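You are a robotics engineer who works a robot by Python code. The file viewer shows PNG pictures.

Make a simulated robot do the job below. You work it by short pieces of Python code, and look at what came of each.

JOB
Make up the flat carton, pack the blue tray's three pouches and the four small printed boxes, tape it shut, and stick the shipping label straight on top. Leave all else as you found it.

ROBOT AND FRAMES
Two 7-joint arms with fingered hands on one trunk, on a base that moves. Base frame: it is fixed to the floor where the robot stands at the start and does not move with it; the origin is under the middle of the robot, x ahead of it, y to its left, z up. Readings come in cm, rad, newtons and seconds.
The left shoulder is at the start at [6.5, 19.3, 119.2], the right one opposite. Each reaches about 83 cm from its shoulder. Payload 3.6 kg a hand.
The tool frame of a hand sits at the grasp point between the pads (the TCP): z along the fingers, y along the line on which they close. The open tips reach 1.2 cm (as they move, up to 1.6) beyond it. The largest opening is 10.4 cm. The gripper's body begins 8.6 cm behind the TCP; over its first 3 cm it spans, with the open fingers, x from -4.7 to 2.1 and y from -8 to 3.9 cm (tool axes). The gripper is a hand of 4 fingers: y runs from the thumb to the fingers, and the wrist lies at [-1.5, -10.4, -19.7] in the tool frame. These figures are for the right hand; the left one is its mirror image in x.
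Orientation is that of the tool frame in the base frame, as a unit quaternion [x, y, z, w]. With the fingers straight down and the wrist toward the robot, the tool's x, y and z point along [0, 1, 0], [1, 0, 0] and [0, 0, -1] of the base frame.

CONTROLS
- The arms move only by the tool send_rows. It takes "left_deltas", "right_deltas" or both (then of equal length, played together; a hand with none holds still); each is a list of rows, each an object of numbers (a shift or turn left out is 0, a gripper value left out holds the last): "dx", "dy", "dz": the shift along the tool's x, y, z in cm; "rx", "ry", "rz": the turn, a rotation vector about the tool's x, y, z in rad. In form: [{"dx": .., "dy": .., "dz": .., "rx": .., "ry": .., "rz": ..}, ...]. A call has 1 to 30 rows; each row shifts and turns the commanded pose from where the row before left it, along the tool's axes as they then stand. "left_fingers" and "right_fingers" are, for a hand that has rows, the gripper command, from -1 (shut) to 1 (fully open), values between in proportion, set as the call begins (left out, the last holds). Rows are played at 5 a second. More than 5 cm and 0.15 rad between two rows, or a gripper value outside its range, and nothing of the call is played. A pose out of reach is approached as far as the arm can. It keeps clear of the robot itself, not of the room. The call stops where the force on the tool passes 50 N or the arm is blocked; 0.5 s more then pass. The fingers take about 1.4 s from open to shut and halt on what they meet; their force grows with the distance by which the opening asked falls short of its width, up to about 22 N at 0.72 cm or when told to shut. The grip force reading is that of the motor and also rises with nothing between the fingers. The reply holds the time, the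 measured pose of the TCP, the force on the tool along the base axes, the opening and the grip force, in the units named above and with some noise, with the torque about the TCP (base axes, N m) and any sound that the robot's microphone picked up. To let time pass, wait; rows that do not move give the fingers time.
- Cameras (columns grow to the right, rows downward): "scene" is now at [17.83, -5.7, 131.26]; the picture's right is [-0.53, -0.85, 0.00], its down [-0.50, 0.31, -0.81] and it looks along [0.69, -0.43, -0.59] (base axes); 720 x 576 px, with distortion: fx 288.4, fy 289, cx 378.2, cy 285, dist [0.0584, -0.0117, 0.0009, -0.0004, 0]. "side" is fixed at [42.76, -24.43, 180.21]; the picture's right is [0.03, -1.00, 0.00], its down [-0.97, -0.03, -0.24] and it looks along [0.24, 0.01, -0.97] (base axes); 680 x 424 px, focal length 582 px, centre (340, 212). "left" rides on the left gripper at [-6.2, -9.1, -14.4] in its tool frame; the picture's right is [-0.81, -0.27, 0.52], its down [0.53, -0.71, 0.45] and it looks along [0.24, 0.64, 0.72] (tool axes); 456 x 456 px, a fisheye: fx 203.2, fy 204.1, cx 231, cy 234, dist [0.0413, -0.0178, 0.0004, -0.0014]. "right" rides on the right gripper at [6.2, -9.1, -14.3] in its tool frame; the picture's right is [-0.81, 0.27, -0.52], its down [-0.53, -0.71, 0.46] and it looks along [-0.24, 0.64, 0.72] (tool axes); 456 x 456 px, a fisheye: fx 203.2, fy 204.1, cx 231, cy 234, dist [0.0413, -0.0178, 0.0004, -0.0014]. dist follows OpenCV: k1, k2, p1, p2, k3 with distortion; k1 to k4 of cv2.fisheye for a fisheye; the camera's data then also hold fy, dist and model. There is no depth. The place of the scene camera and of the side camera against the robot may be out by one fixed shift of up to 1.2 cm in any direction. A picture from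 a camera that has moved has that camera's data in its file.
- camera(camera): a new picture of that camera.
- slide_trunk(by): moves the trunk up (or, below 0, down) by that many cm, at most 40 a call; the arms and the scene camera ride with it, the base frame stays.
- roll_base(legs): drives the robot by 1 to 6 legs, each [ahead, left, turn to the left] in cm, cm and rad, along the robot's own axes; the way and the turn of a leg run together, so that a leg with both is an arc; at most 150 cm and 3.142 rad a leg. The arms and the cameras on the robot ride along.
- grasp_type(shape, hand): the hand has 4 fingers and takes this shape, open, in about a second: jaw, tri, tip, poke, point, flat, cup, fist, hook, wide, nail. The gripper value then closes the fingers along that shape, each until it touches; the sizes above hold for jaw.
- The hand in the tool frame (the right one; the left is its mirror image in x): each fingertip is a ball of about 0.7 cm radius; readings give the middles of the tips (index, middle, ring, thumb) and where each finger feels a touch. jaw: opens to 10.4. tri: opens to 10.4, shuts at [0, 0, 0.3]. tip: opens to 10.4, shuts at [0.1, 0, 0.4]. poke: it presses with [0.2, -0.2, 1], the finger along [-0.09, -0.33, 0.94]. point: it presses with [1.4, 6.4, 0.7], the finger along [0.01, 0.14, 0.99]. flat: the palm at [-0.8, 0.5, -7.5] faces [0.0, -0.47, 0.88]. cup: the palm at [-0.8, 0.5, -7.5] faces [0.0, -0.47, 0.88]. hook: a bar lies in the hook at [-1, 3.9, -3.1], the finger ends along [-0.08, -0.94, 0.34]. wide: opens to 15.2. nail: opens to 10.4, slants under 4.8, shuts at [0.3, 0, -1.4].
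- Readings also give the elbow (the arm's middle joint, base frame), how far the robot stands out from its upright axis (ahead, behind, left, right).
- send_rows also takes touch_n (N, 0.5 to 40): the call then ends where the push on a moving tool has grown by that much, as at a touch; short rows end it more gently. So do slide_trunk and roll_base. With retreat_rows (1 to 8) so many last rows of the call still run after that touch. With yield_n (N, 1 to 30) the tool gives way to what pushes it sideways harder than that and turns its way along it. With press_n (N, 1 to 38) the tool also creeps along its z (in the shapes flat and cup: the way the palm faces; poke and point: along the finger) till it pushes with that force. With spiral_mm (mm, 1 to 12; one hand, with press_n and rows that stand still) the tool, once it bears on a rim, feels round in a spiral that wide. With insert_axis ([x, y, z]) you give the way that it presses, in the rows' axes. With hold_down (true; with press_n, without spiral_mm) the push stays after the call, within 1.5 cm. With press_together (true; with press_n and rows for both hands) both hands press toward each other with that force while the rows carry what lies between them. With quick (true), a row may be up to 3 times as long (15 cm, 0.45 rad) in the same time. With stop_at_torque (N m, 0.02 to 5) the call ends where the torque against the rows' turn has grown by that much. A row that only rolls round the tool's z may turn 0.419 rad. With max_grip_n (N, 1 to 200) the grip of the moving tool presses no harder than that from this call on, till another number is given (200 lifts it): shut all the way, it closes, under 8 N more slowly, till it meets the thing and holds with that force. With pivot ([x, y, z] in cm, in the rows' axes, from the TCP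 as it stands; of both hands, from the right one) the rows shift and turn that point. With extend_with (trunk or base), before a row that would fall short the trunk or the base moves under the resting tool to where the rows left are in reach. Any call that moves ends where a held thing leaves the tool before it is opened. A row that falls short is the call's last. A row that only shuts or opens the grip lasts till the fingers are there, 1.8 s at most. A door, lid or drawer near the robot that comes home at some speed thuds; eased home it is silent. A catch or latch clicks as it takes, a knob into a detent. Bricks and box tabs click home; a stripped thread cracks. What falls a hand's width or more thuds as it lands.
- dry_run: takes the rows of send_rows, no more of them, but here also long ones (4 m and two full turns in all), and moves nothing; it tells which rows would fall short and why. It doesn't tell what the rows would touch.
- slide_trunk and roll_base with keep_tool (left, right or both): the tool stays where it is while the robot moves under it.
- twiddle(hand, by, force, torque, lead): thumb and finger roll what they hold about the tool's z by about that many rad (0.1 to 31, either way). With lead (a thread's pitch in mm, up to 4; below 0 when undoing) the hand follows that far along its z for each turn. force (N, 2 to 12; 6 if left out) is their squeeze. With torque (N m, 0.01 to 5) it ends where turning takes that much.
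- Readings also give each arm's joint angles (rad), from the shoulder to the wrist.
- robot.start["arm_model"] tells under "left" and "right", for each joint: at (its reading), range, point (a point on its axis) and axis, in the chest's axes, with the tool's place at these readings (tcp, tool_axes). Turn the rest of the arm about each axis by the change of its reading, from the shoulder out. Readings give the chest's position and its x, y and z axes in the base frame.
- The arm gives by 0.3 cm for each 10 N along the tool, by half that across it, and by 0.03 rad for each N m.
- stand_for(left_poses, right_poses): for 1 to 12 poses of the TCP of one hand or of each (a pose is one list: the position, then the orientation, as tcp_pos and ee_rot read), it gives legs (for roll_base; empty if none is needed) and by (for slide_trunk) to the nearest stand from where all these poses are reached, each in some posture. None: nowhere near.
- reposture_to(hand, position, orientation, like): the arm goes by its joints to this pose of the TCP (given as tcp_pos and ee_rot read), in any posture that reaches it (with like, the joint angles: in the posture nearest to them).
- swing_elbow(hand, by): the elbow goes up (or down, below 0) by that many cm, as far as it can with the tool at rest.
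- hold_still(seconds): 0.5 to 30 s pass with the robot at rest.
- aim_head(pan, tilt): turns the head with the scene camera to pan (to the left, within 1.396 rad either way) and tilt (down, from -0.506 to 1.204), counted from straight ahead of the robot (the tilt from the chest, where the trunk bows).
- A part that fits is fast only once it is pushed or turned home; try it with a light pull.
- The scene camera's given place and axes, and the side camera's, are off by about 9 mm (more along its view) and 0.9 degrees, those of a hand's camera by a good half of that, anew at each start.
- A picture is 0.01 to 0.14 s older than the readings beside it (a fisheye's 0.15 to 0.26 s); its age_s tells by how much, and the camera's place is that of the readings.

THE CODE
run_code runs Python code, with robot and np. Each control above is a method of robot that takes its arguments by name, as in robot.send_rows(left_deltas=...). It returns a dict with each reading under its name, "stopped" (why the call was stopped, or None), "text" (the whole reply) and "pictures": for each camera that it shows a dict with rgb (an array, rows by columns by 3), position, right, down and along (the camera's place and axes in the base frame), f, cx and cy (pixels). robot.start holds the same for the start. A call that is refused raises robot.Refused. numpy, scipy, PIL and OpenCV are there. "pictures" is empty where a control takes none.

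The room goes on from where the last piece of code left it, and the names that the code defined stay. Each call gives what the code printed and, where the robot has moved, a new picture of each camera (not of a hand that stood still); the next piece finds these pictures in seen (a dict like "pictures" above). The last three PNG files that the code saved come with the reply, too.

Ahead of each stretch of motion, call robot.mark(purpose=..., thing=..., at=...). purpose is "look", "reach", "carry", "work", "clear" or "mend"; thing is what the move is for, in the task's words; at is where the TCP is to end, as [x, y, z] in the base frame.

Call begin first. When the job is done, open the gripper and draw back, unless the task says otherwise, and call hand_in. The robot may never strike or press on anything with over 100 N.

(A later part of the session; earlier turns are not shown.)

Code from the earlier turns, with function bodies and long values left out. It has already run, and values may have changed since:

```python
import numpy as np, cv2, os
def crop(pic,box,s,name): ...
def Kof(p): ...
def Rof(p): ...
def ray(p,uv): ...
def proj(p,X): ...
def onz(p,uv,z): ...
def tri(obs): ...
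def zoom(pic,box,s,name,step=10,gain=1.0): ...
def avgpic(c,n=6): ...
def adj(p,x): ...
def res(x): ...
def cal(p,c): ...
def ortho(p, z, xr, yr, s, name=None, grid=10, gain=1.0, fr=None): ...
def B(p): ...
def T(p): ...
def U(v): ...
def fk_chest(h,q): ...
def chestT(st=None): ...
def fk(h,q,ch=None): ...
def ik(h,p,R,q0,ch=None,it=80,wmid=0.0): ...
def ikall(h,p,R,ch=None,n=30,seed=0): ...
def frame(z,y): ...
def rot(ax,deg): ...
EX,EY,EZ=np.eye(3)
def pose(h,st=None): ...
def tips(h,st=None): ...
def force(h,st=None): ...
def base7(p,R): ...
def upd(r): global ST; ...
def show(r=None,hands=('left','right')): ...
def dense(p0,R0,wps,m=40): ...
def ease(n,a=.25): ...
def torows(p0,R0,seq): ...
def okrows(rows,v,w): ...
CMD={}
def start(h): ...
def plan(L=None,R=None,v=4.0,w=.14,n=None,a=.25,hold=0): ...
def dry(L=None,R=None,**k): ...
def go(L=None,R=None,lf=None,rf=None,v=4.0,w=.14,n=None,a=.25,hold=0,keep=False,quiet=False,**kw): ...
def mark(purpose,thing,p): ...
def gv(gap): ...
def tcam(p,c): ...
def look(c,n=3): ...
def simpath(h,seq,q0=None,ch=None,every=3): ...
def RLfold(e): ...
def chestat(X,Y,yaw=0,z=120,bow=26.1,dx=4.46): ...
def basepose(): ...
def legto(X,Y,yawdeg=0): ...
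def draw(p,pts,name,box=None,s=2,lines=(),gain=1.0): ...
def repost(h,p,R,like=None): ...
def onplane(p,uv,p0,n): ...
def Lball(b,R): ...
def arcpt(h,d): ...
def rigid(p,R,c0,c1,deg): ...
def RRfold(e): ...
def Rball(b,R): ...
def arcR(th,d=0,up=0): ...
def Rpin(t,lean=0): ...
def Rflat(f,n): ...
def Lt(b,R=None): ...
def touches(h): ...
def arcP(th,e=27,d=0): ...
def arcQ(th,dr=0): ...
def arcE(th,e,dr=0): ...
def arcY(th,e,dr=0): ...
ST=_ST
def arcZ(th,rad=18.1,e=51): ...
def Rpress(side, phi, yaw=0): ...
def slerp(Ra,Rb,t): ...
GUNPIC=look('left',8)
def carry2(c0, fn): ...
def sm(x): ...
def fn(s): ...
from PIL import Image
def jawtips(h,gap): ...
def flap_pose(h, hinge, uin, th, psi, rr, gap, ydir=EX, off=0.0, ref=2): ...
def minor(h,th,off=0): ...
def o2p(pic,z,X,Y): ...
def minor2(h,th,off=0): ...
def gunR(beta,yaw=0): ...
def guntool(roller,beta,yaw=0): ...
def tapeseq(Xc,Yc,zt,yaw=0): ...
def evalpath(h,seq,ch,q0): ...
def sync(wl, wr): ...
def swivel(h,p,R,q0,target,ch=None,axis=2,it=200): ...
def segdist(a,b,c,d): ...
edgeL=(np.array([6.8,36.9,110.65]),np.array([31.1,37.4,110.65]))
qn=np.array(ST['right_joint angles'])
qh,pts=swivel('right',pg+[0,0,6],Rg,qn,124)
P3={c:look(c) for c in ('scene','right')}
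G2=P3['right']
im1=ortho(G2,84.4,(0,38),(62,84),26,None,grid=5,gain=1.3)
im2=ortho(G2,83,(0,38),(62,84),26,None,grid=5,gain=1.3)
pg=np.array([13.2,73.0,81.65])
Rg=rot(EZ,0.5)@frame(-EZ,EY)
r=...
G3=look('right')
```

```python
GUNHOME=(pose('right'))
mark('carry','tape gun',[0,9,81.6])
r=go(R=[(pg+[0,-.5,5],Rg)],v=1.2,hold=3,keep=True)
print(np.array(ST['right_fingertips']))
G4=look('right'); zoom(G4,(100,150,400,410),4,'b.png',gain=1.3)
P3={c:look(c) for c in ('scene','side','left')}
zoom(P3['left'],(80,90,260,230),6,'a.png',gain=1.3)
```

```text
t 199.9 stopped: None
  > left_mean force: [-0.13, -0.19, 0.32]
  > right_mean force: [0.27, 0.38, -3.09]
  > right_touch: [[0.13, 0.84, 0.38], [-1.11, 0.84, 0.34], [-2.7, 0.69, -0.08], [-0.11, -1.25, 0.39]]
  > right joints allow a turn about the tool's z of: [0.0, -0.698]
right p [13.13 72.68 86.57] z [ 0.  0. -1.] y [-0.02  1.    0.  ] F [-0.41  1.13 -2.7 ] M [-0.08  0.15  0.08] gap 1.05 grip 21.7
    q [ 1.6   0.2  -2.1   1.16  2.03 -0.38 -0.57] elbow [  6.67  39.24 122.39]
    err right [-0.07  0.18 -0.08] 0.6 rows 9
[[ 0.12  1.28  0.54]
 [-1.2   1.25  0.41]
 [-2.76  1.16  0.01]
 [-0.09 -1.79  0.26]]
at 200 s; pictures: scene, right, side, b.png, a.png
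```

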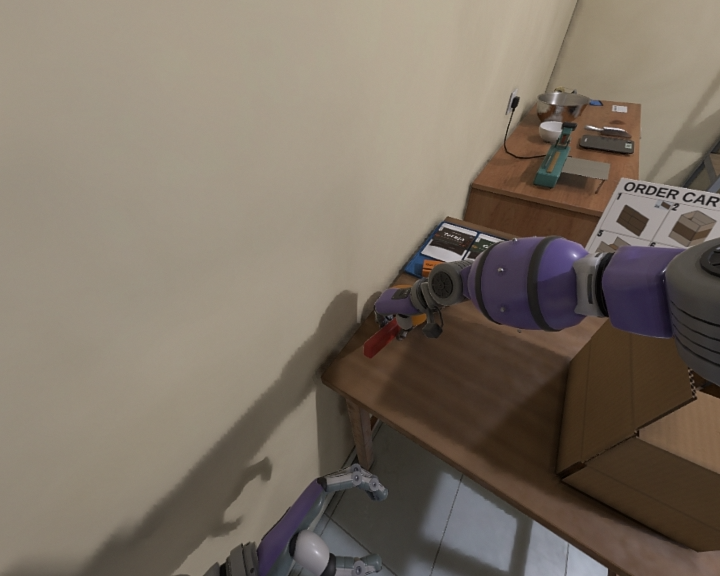

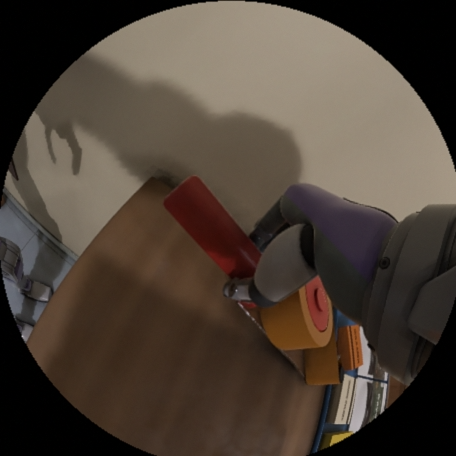

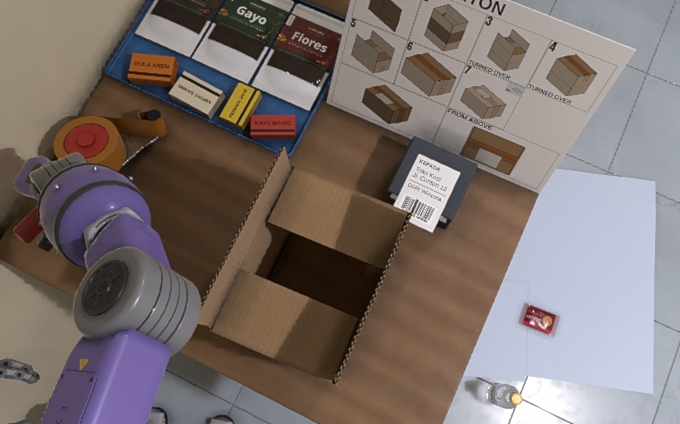

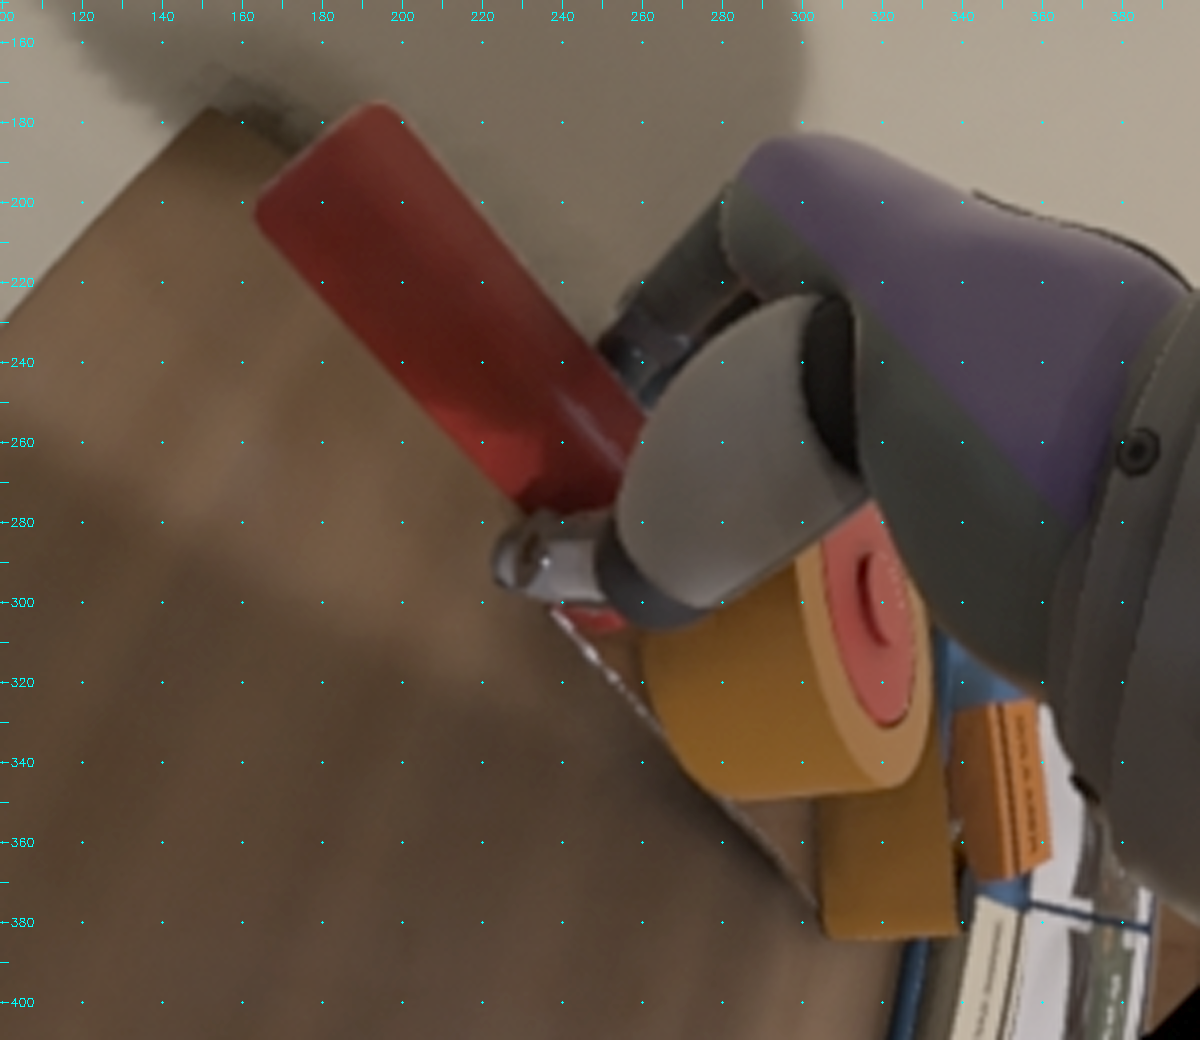

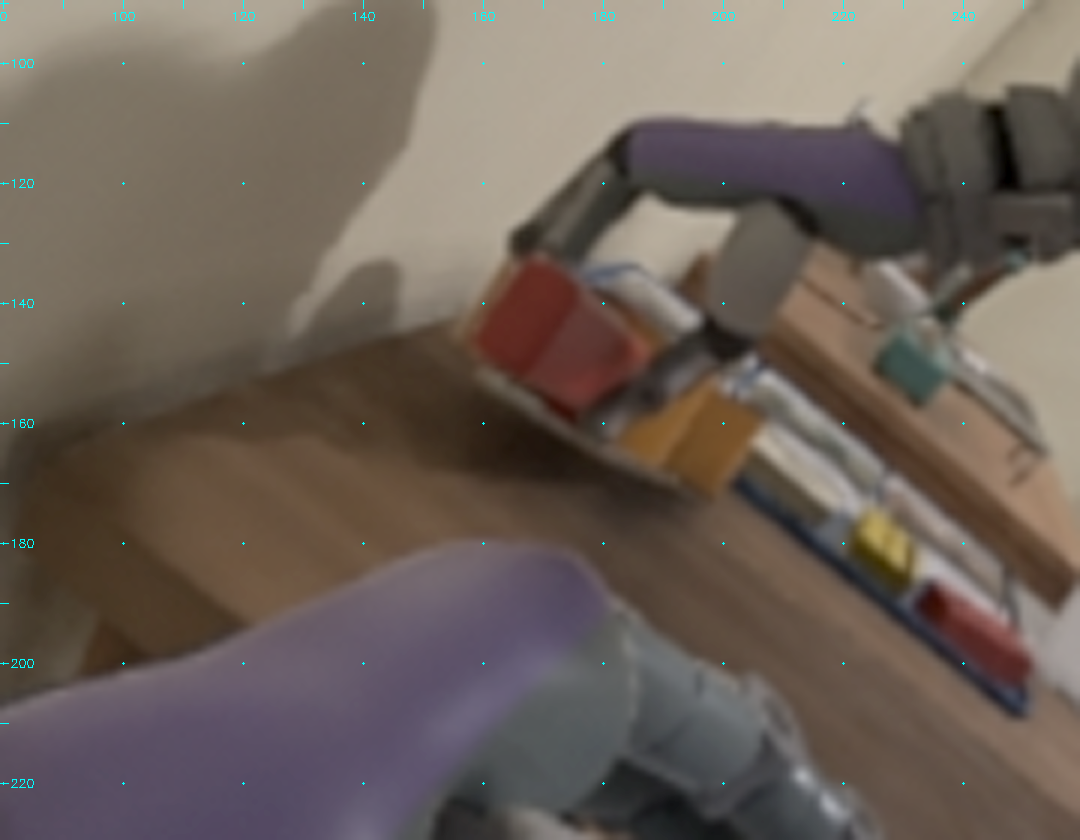

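```python
zoom(P3['side'],(0,90,190,270),6,'a.png',gain=1.3)
print('hub',tri([(P3['side'],(88.5,141)),(G4,(321,300))]))
print('tape low corner',tri([(P3['left'],(198,172)),(G4,(305,383))]))
print('home hub',tri([(GUNPIC,proj(GUNPIC,[22.8,75.9,84.4])),(G2,(298,297))]),'home roller',tri([(GUNPIC,proj(GUNPIC,[33.9,69.85,84.4])),(G2,proj(G2,[35.5,70.6,84.4]))]))
print('home tape low corner',onz(G2,(306,367),80.75))
print(GUNPIC['position'],G2['position'],P3['side']['position'])
```

```text
hub (array([24.05, 73.97, 87.84]), [0.42, 0.42])
tape low corner (array([31.29, 66.06, 81.36]), [0.11, 0.11])
home hub (array([22.36, 75.17, 86.64]), [0.19, 0.19]) home roller (array([32.45, 69.9 , 86.25]), [0.08, 0.08])
home tape low corner [32.54 68.94 80.75]
[ 18.16  71.   103.61] [  6.92  63.33 102.3 ] [ 10.75  18.91 180.66]
at 200 s; pictures: a.png
```

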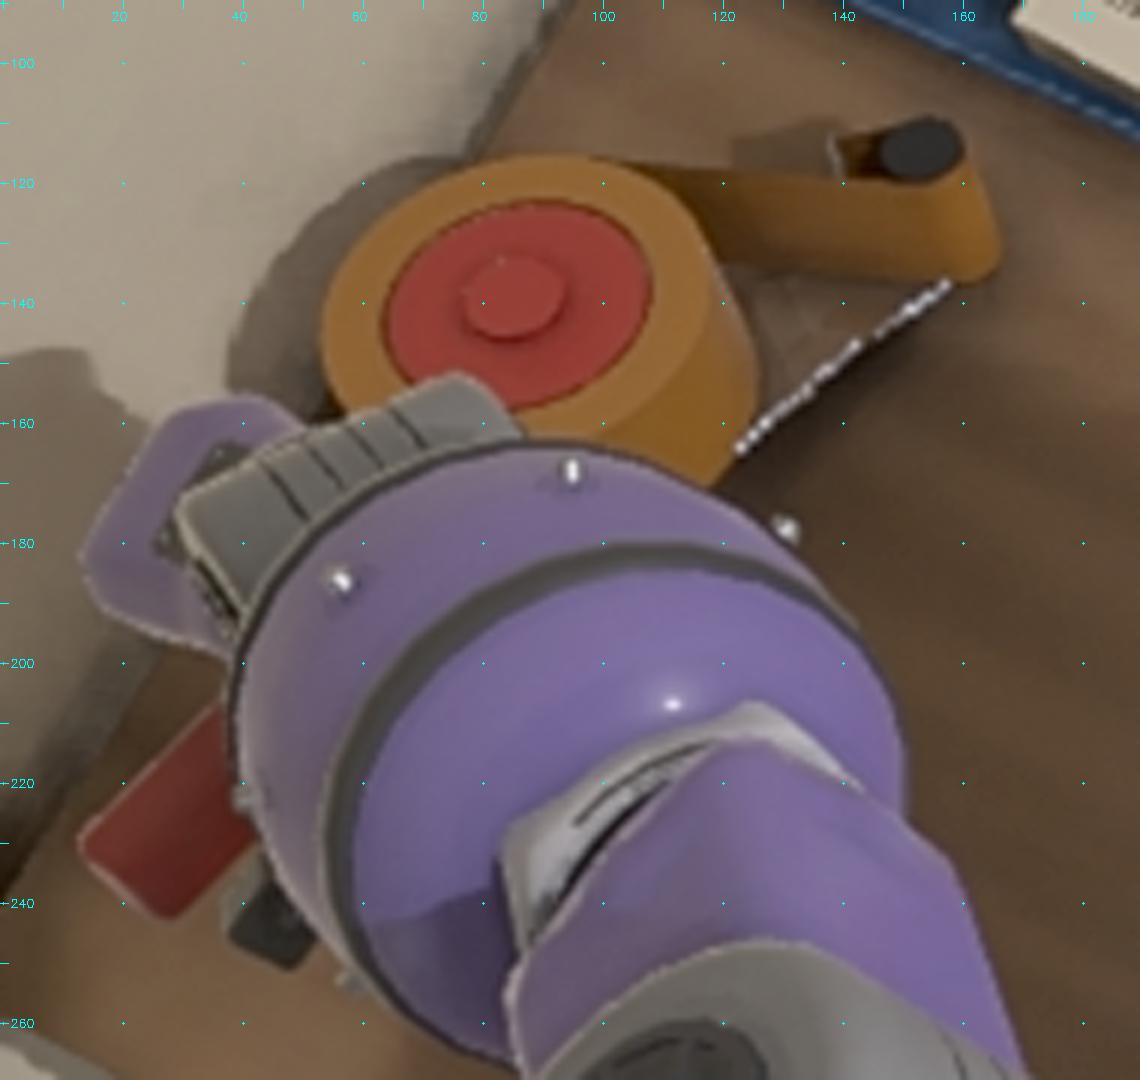

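```python
mark('work','tape gun',[-1.6,67.5,81.7])
bp,bh=basepose()
r=upd(robot.roll_base(legs=[legto(bp[0]-11,bp[1]-4,np.degrees(bh))])); CMD.clear(); show(r,['right']); print(basepose()[0],np.degrees(basepose()[1]))
P3={c:look(c) for c in ('scene','side','right','left')}
im1=ortho(P3['side'],84.4,(-14,26),(56,84),22,None,grid=5,gain=1.3)
im2=ortho(P3['right'],84.4,(-14,26),(56,84),22,None,grid=5,gain=1.3)
Image.fromarray(np.hstack([im1,im2])).save('a.png')
```

```text
t 201.8 stopped: None
  > right_touch: [[0.94, 0.82, 0.51], [-1.13, 0.89, 0.32], [-2.69, 0.73, 0.02], [-0.01, -1.41, 0.35]]
right p [ 2.01 68.64 86.6 ] z [ 0.01  0.   -1.  ] y [-0.01  1.    0.  ] F [-0.45  0.01 -2.5 ] M [-0.19  0.05 -0.08] gap 1.01 grip 22.2
    q [ 1.61  0.2  -2.12  1.17  2.02 -0.36 -0.55] elbow [ -4.33  35.36 122.1 ]
[-43.02  45.56] 20.33092919797958
at 202 s; pictures: scene, right, left, side, a.png
```

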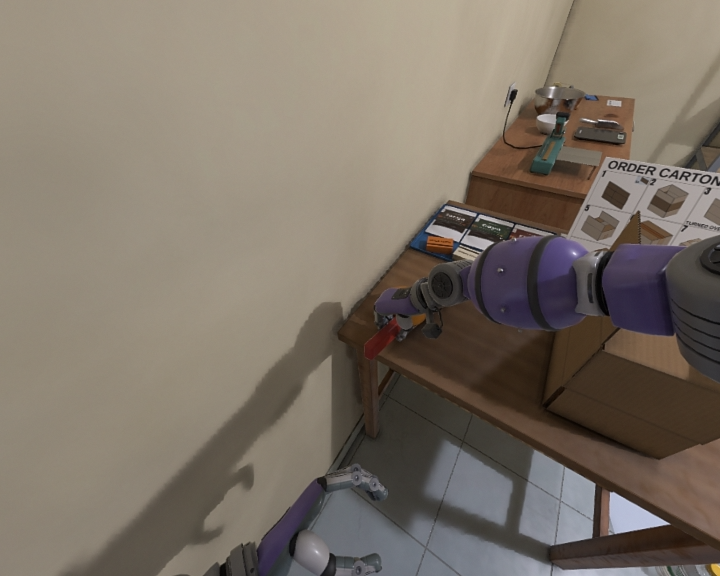

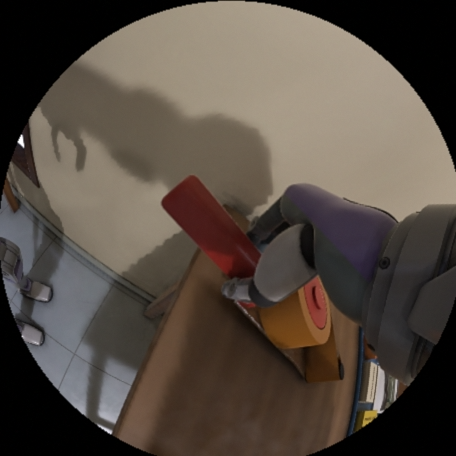

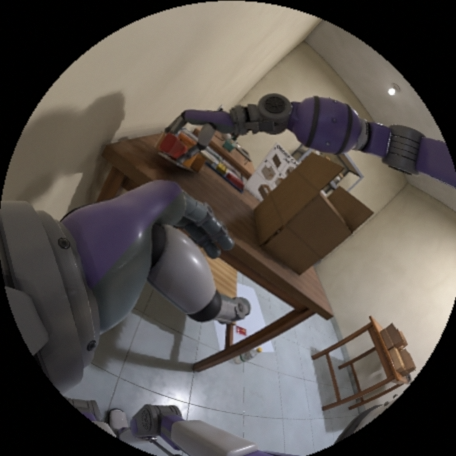

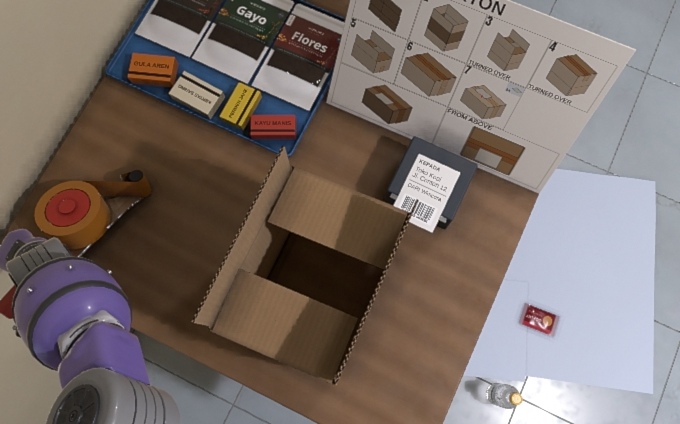

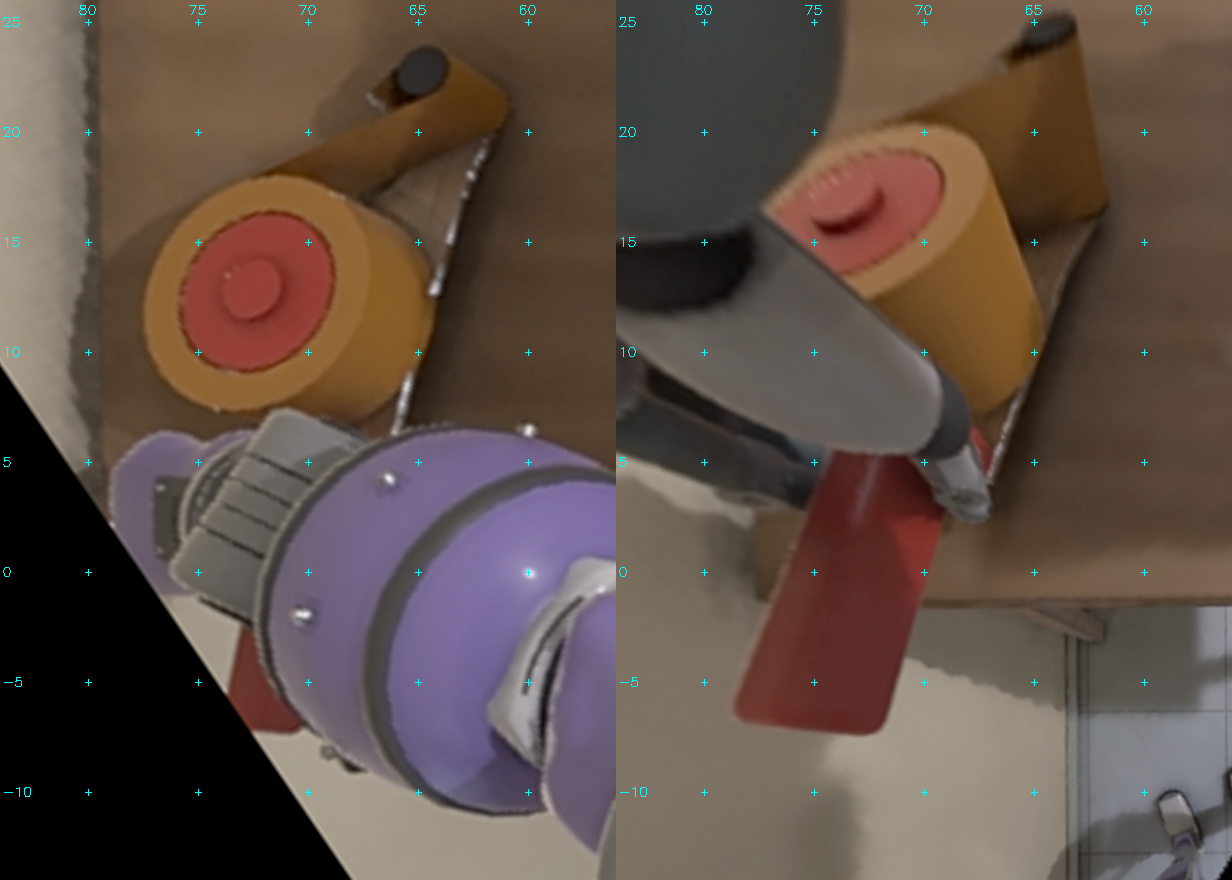

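```python
p_,R_=pose('right'); Rg=rot(EZ,1)@frame(-EZ,EY)
r=go(R=[(np.array([-1.4,68,83.6]),Rg),(np.array([-2.3,67.8,81.55]),Rg)],v=1.3,hold=2,keep=True)
P3={c:look(c) for c in ('scene','side','right','left')}
im1=ortho(P3['side'],84.4,(-14,26),(56,84),22,None,grid=5,gain=1.3)
im2=ortho(P3['right'],80.2,(-14,26),(56,84),22,None,grid=5,gain=1.3)
Image.fromarray(np.hstack([im1,im2])).save('a.png')
zoom(P3['left'],(90,80,270,220),6,'b.png',gain=1.3)
```

```text
t 204.1 stopped: None
  > left_mean force: [-0.16, 0.2, 0.36]
  > right_mean force: [0.89, 0.25, 1.68]
  > right_touch: [[0.22, 0.82, 0.5], [-1.04, 0.74, 0.29], [-2.81, 0.63, 0.0], [-0.23, -1.43, 0.27]]
  > right joints allow a turn about the tool's z of: [0.0, 0.0]
right p [-2.23 67.76 81.65] z [ 0.    0.01 -1.  ] y [-0.02  1.    0.01] F [1.63 0.76 1.9 ] M [ 0.08 -0.08  0.  ] gap 1.02 grip 21.7
    q [ 1.49  0.21 -2.1   1.23  1.69 -0.28 -0.3 ] elbow [ -5.41  34.57 118.85]
    err right [ 0.07 -0.04  0.1 ] 0.5 rows 9
at 204 s; pictures: scene, right, side, a.png, b.png
```

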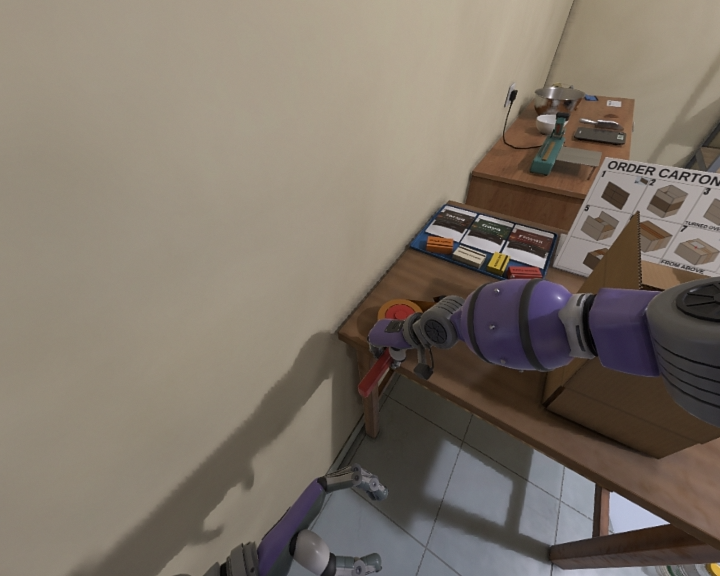

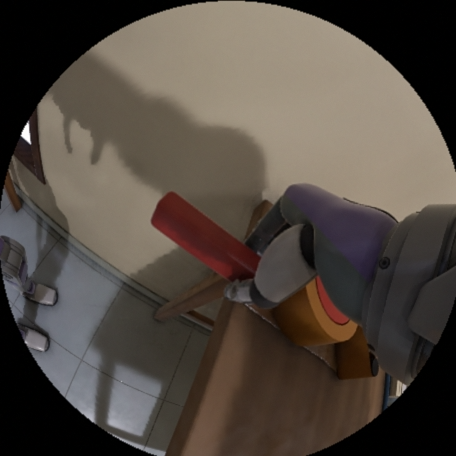

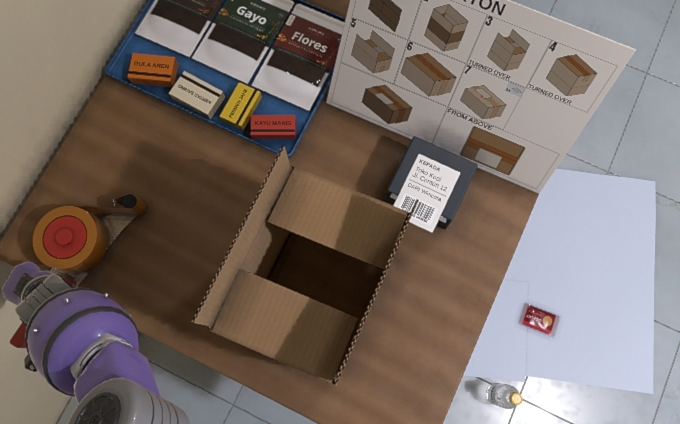

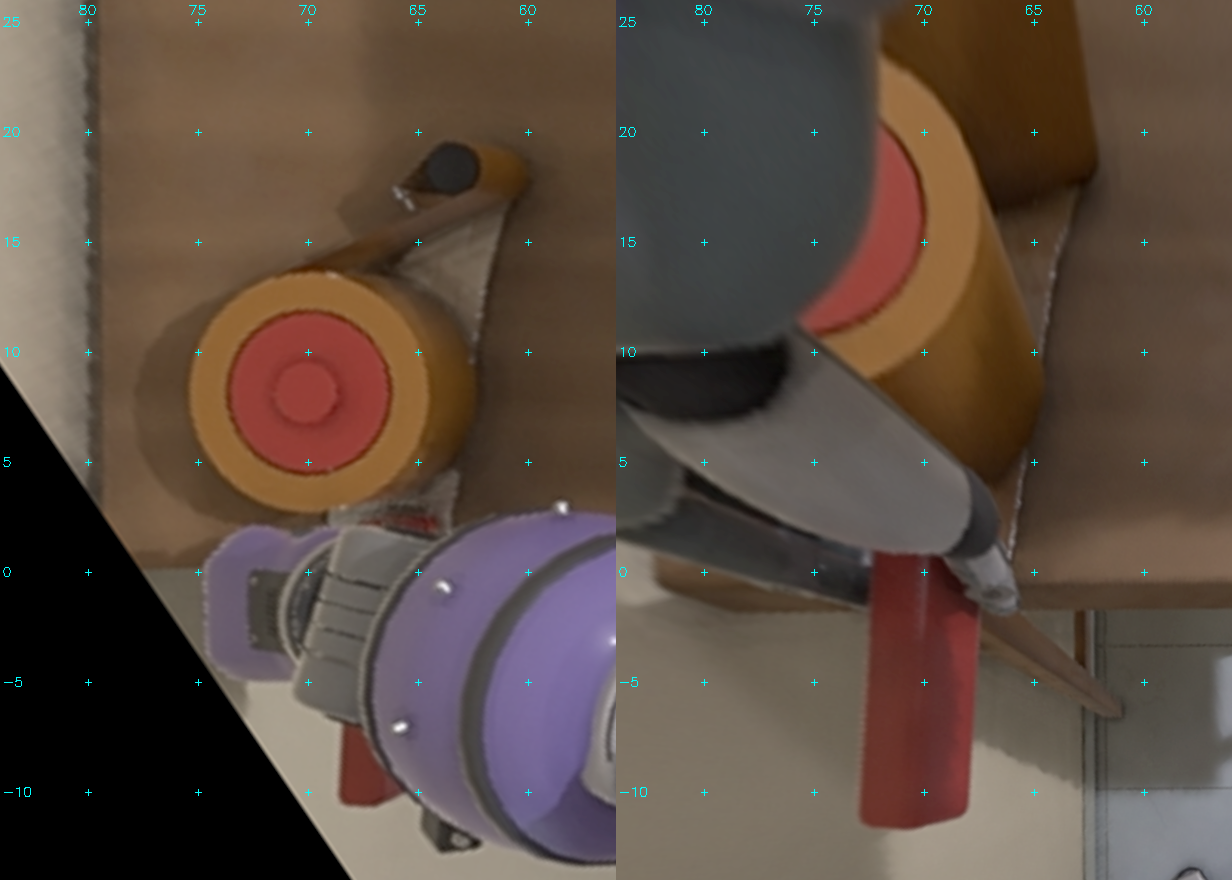

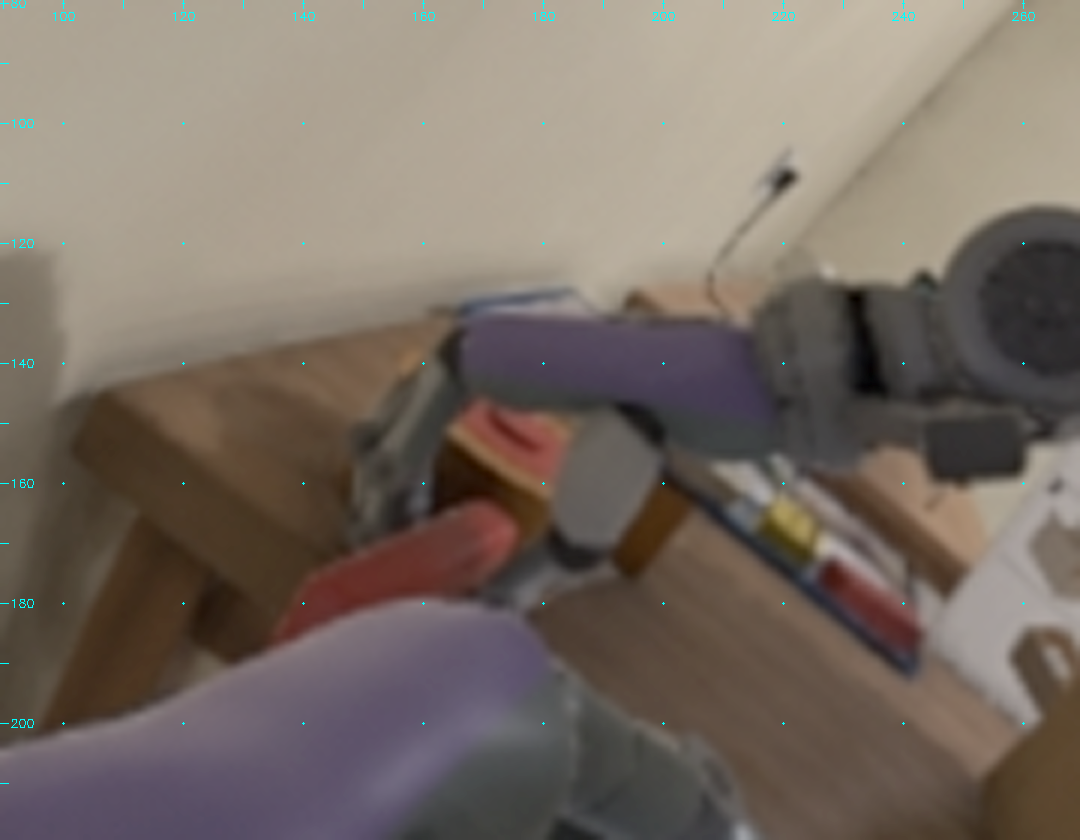

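```python
p_,R_=start('right')
mark('reach','tape gun',[-4.3,64.5,79.6])
r=go(R=[(p_+[0,0,.15],R_)],rf=gv(6),n=2,quiet=True)
r=go(R=[(p_+[-1,0.3,4],R_),(p_+[-2.2,0.5,6],R_)],v=2.5,quiet=True)
r=upd(robot.grasp_type(shape='hook',hand='right')); show(r,['right'])
print(np.array(ST['right_fingertips']))
P3={c:look(c) for c in ('scene','side','right','left')}
zoom(P3['left'],(90,70,270,210),6,'b.png',gain=1.3)
zoom(P3['right'],(100,130,400,410),4,'a.png',gain=1.3)
zoom(P3['scene'],(330,270,480,420),7,'c.png',gain=1.3)
```

```text
t 209.3 stopped: None
right p [-4.31 68.31 87.77] z [-0.  0. -1.] y [-0.02  1.    0.  ] F [-0.36 -0.17  0.5 ] M [ 0.   -0.01 -0.06] gap 4.01 grip 0.0
    q [ 1.63  0.26 -2.09  1.47  1.38 -0.36  0.12] elbow [ -3.98  33.89 123.14]
[[ 0.79  3.29 -1.71]
 [-1.17  3.84 -0.94]
 [-2.84  3.48 -1.51]
 [ 4.86  4.89 -4.2 ]]
at 209 s; pictures: scene, right, side, b.png, a.png, c.png
```

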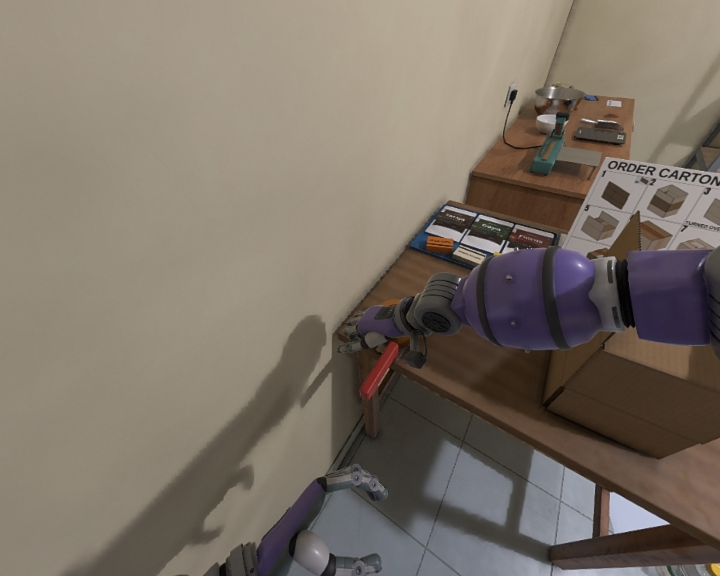

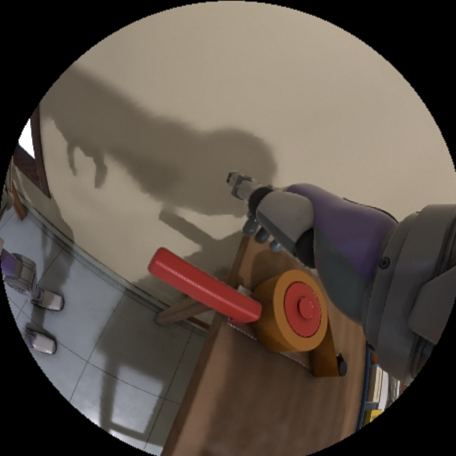

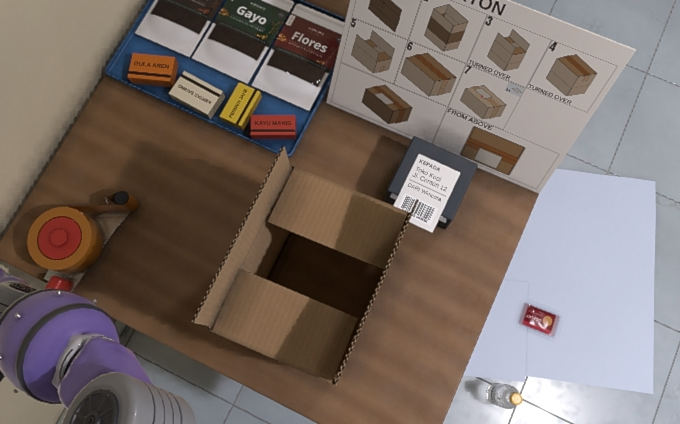

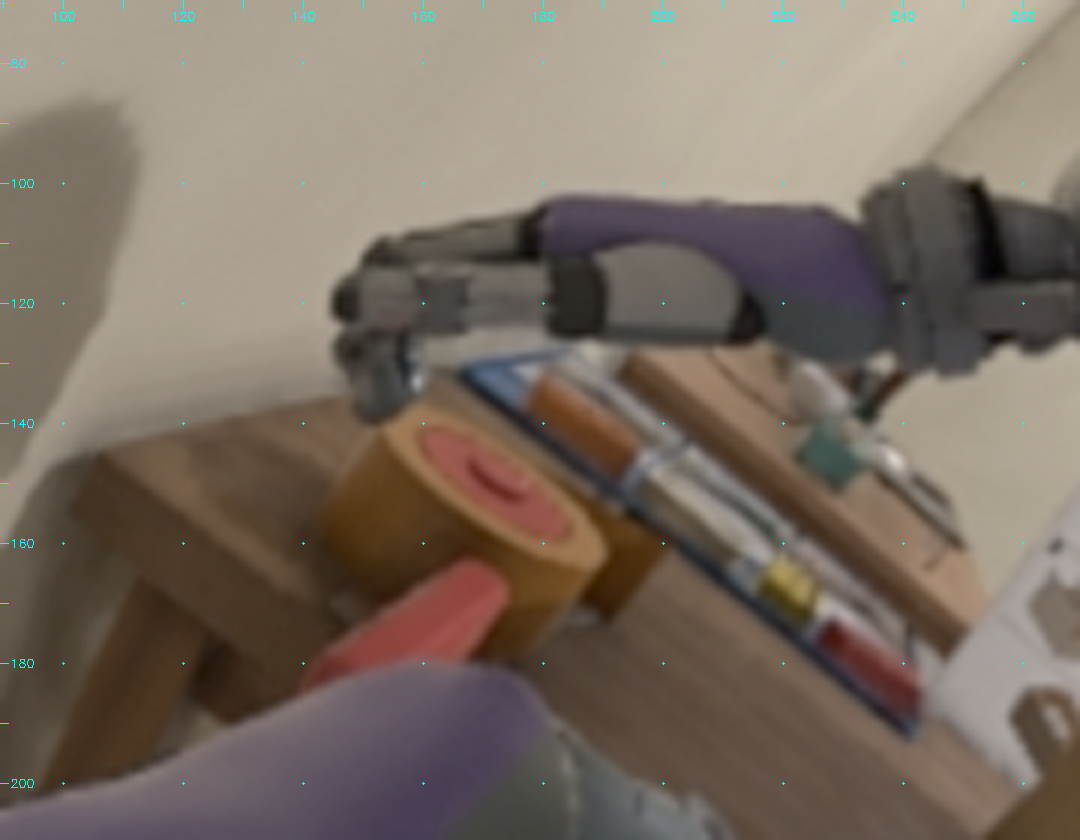

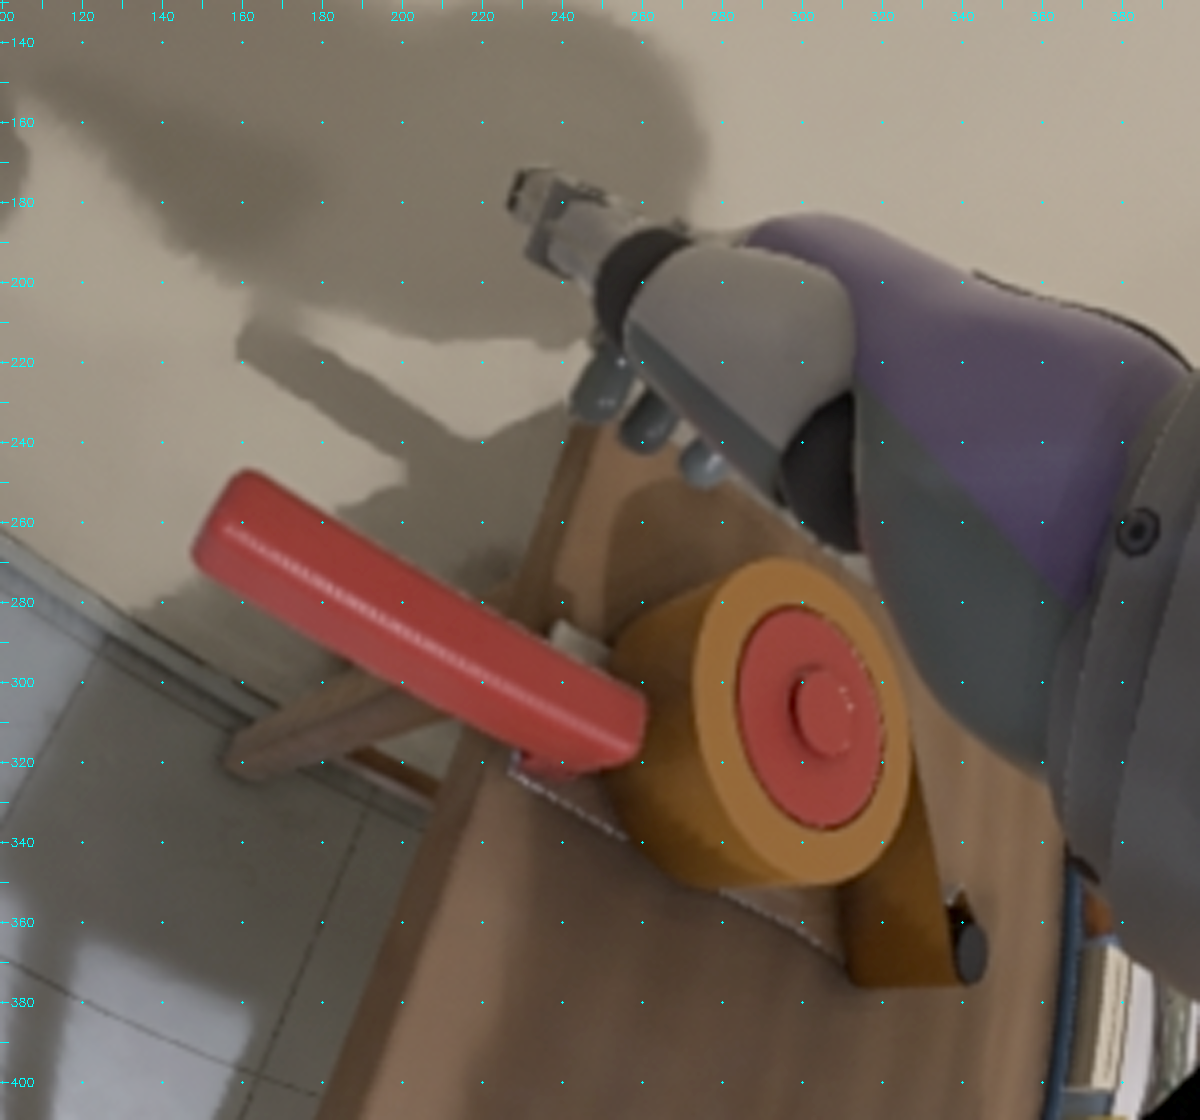

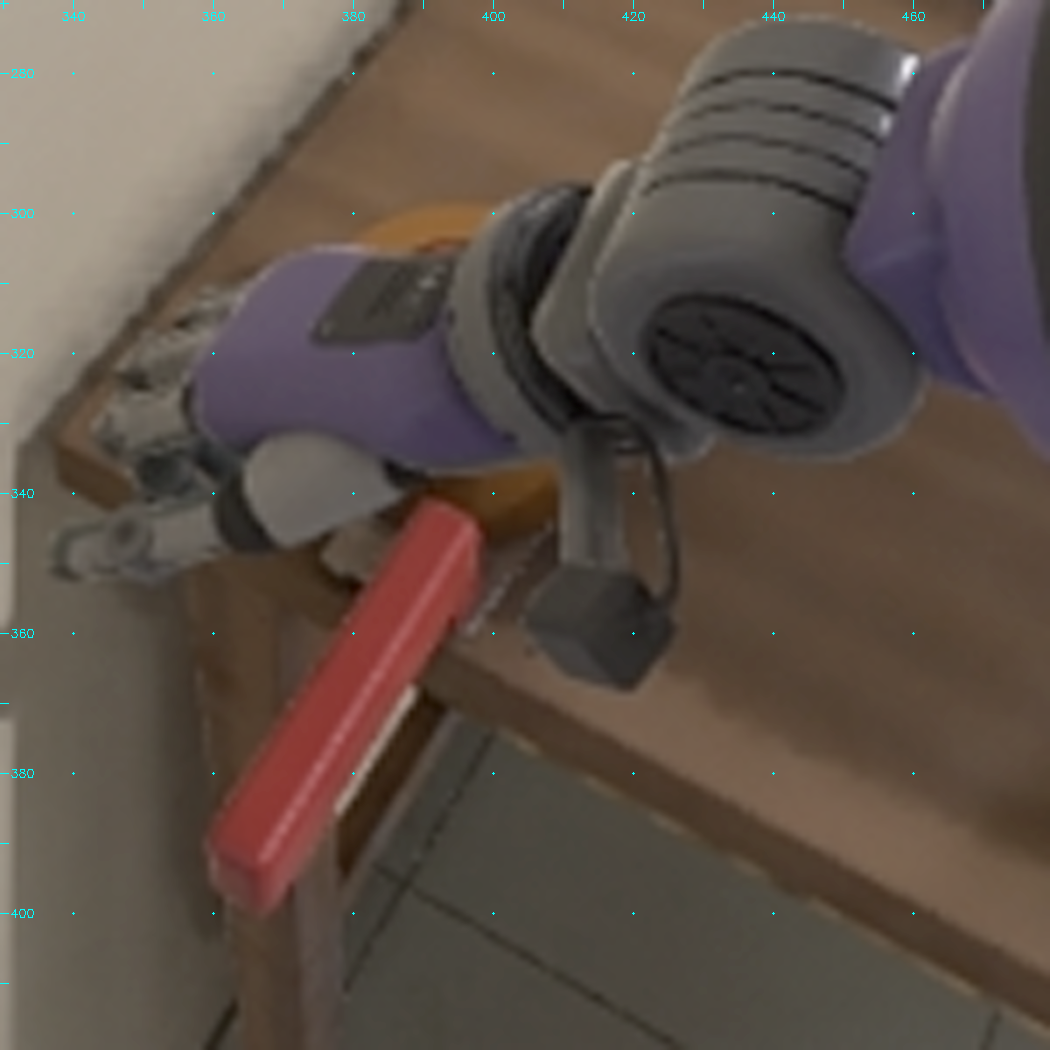

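```python
A_=np.array([0,.882,.471]); N_=np.array([0,-.471,.882])
def an(t): t=np.array(t); return np.c_[t[:,0],t@A_,t@N_]
z0=[dict(dx=0.,dy=0.,dz=0.)]
HK={}; HK[1]=(np.array(ST['right_fingertips']),P3['left'],P3['right'])
mark('look','tape gun',pose('right')[0])
for g in (0,-1):
    r=upd(robot.send_rows(right_deltas=z0,right_fingers=float(g)))
    HK[g]=(np.array(ST['right_fingertips']),look('left'),look('right')); print(g,ST['right_finger_gap'],ST['right_grasp_force'])
for g in HK: print(g,an(HK[g][0]).round(2).tolist())
def sect(pic,x,name=None,s=40,h='right',rng=((-7,9),(-12,3))):
    # picture re-projected on the tool plane x=const; right = +y, down = +z
    p,R=pose(h); ys=np.arange(*rng[0],1/s); zs=np.arange(*rng[1],1/s); Y,Z=np.meshgrid(ys,zs)
    W=p+np.stack([np.full_like(Y,x),Y,Z],-1).reshape(-1,3)@R.T
    uv=proj(pic,W).reshape(Y.shape+(2,)).astype(np.float32); im=cv2.remap(pic['rgb'],uv[...,0],uv[...,1],cv2.INTER_CUBIC)
    im=np.clip(255*(im/255.)**(1/1.4),0,255).astype(np.uint8)
    for y in range(rng[0][0]+1,rng[0][1],2):
        cv2.putText(im,str(y),(int((y-rng[0][0])*s)-6,14),0,.45,(0,255,255),1)
        for z in range(rng[1][0],rng[1][1],2):
            cv2.drawMarker(im,(int((y-rng[0][0])*s),int((z-rng[1][0])*s)),(0,255,255),cv2.MARKER_CROSS,6,1)
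            cv2.putText(im,str(z),(2,int((z-rng[1][0])*s)+4),0,.45,(0,255,255),1)
    return im
Image.fromarray(np.hstack([sect(HK[g][1],.7) for g in (1,0,-1)])).save('a.png')
Image.fromarray(np.hstack([cv2.resize(HK[g][2]['rgb'][150:300,210:360],None,fx=4,fy=4,interpolation=cv2.INTER_CUBIC) for g in (1,0,-1)])).save('b.png')
```

```text
0 1.99 0.0
-1 0.16 22.1
1 [[0.79, 2.1, -3.06], [-1.17, 2.94, -2.64], [-2.84, 2.36, -2.97], [4.86, 2.33, -6.01]]
0 [[0.69, -0.57, -3.47], [-1.04, -0.31, -3.11], [-2.64, -0.8, -3.37], [4.6, 2.37, -6.07]]
-1 [[0.71, -2.37, -4.96], [-0.93, -2.11, -4.65], [-2.73, -2.5, -4.67], [4.01, 2.5, -6.32]]
at 212 s; pictures: scene, right, side, a.png, b.png
```

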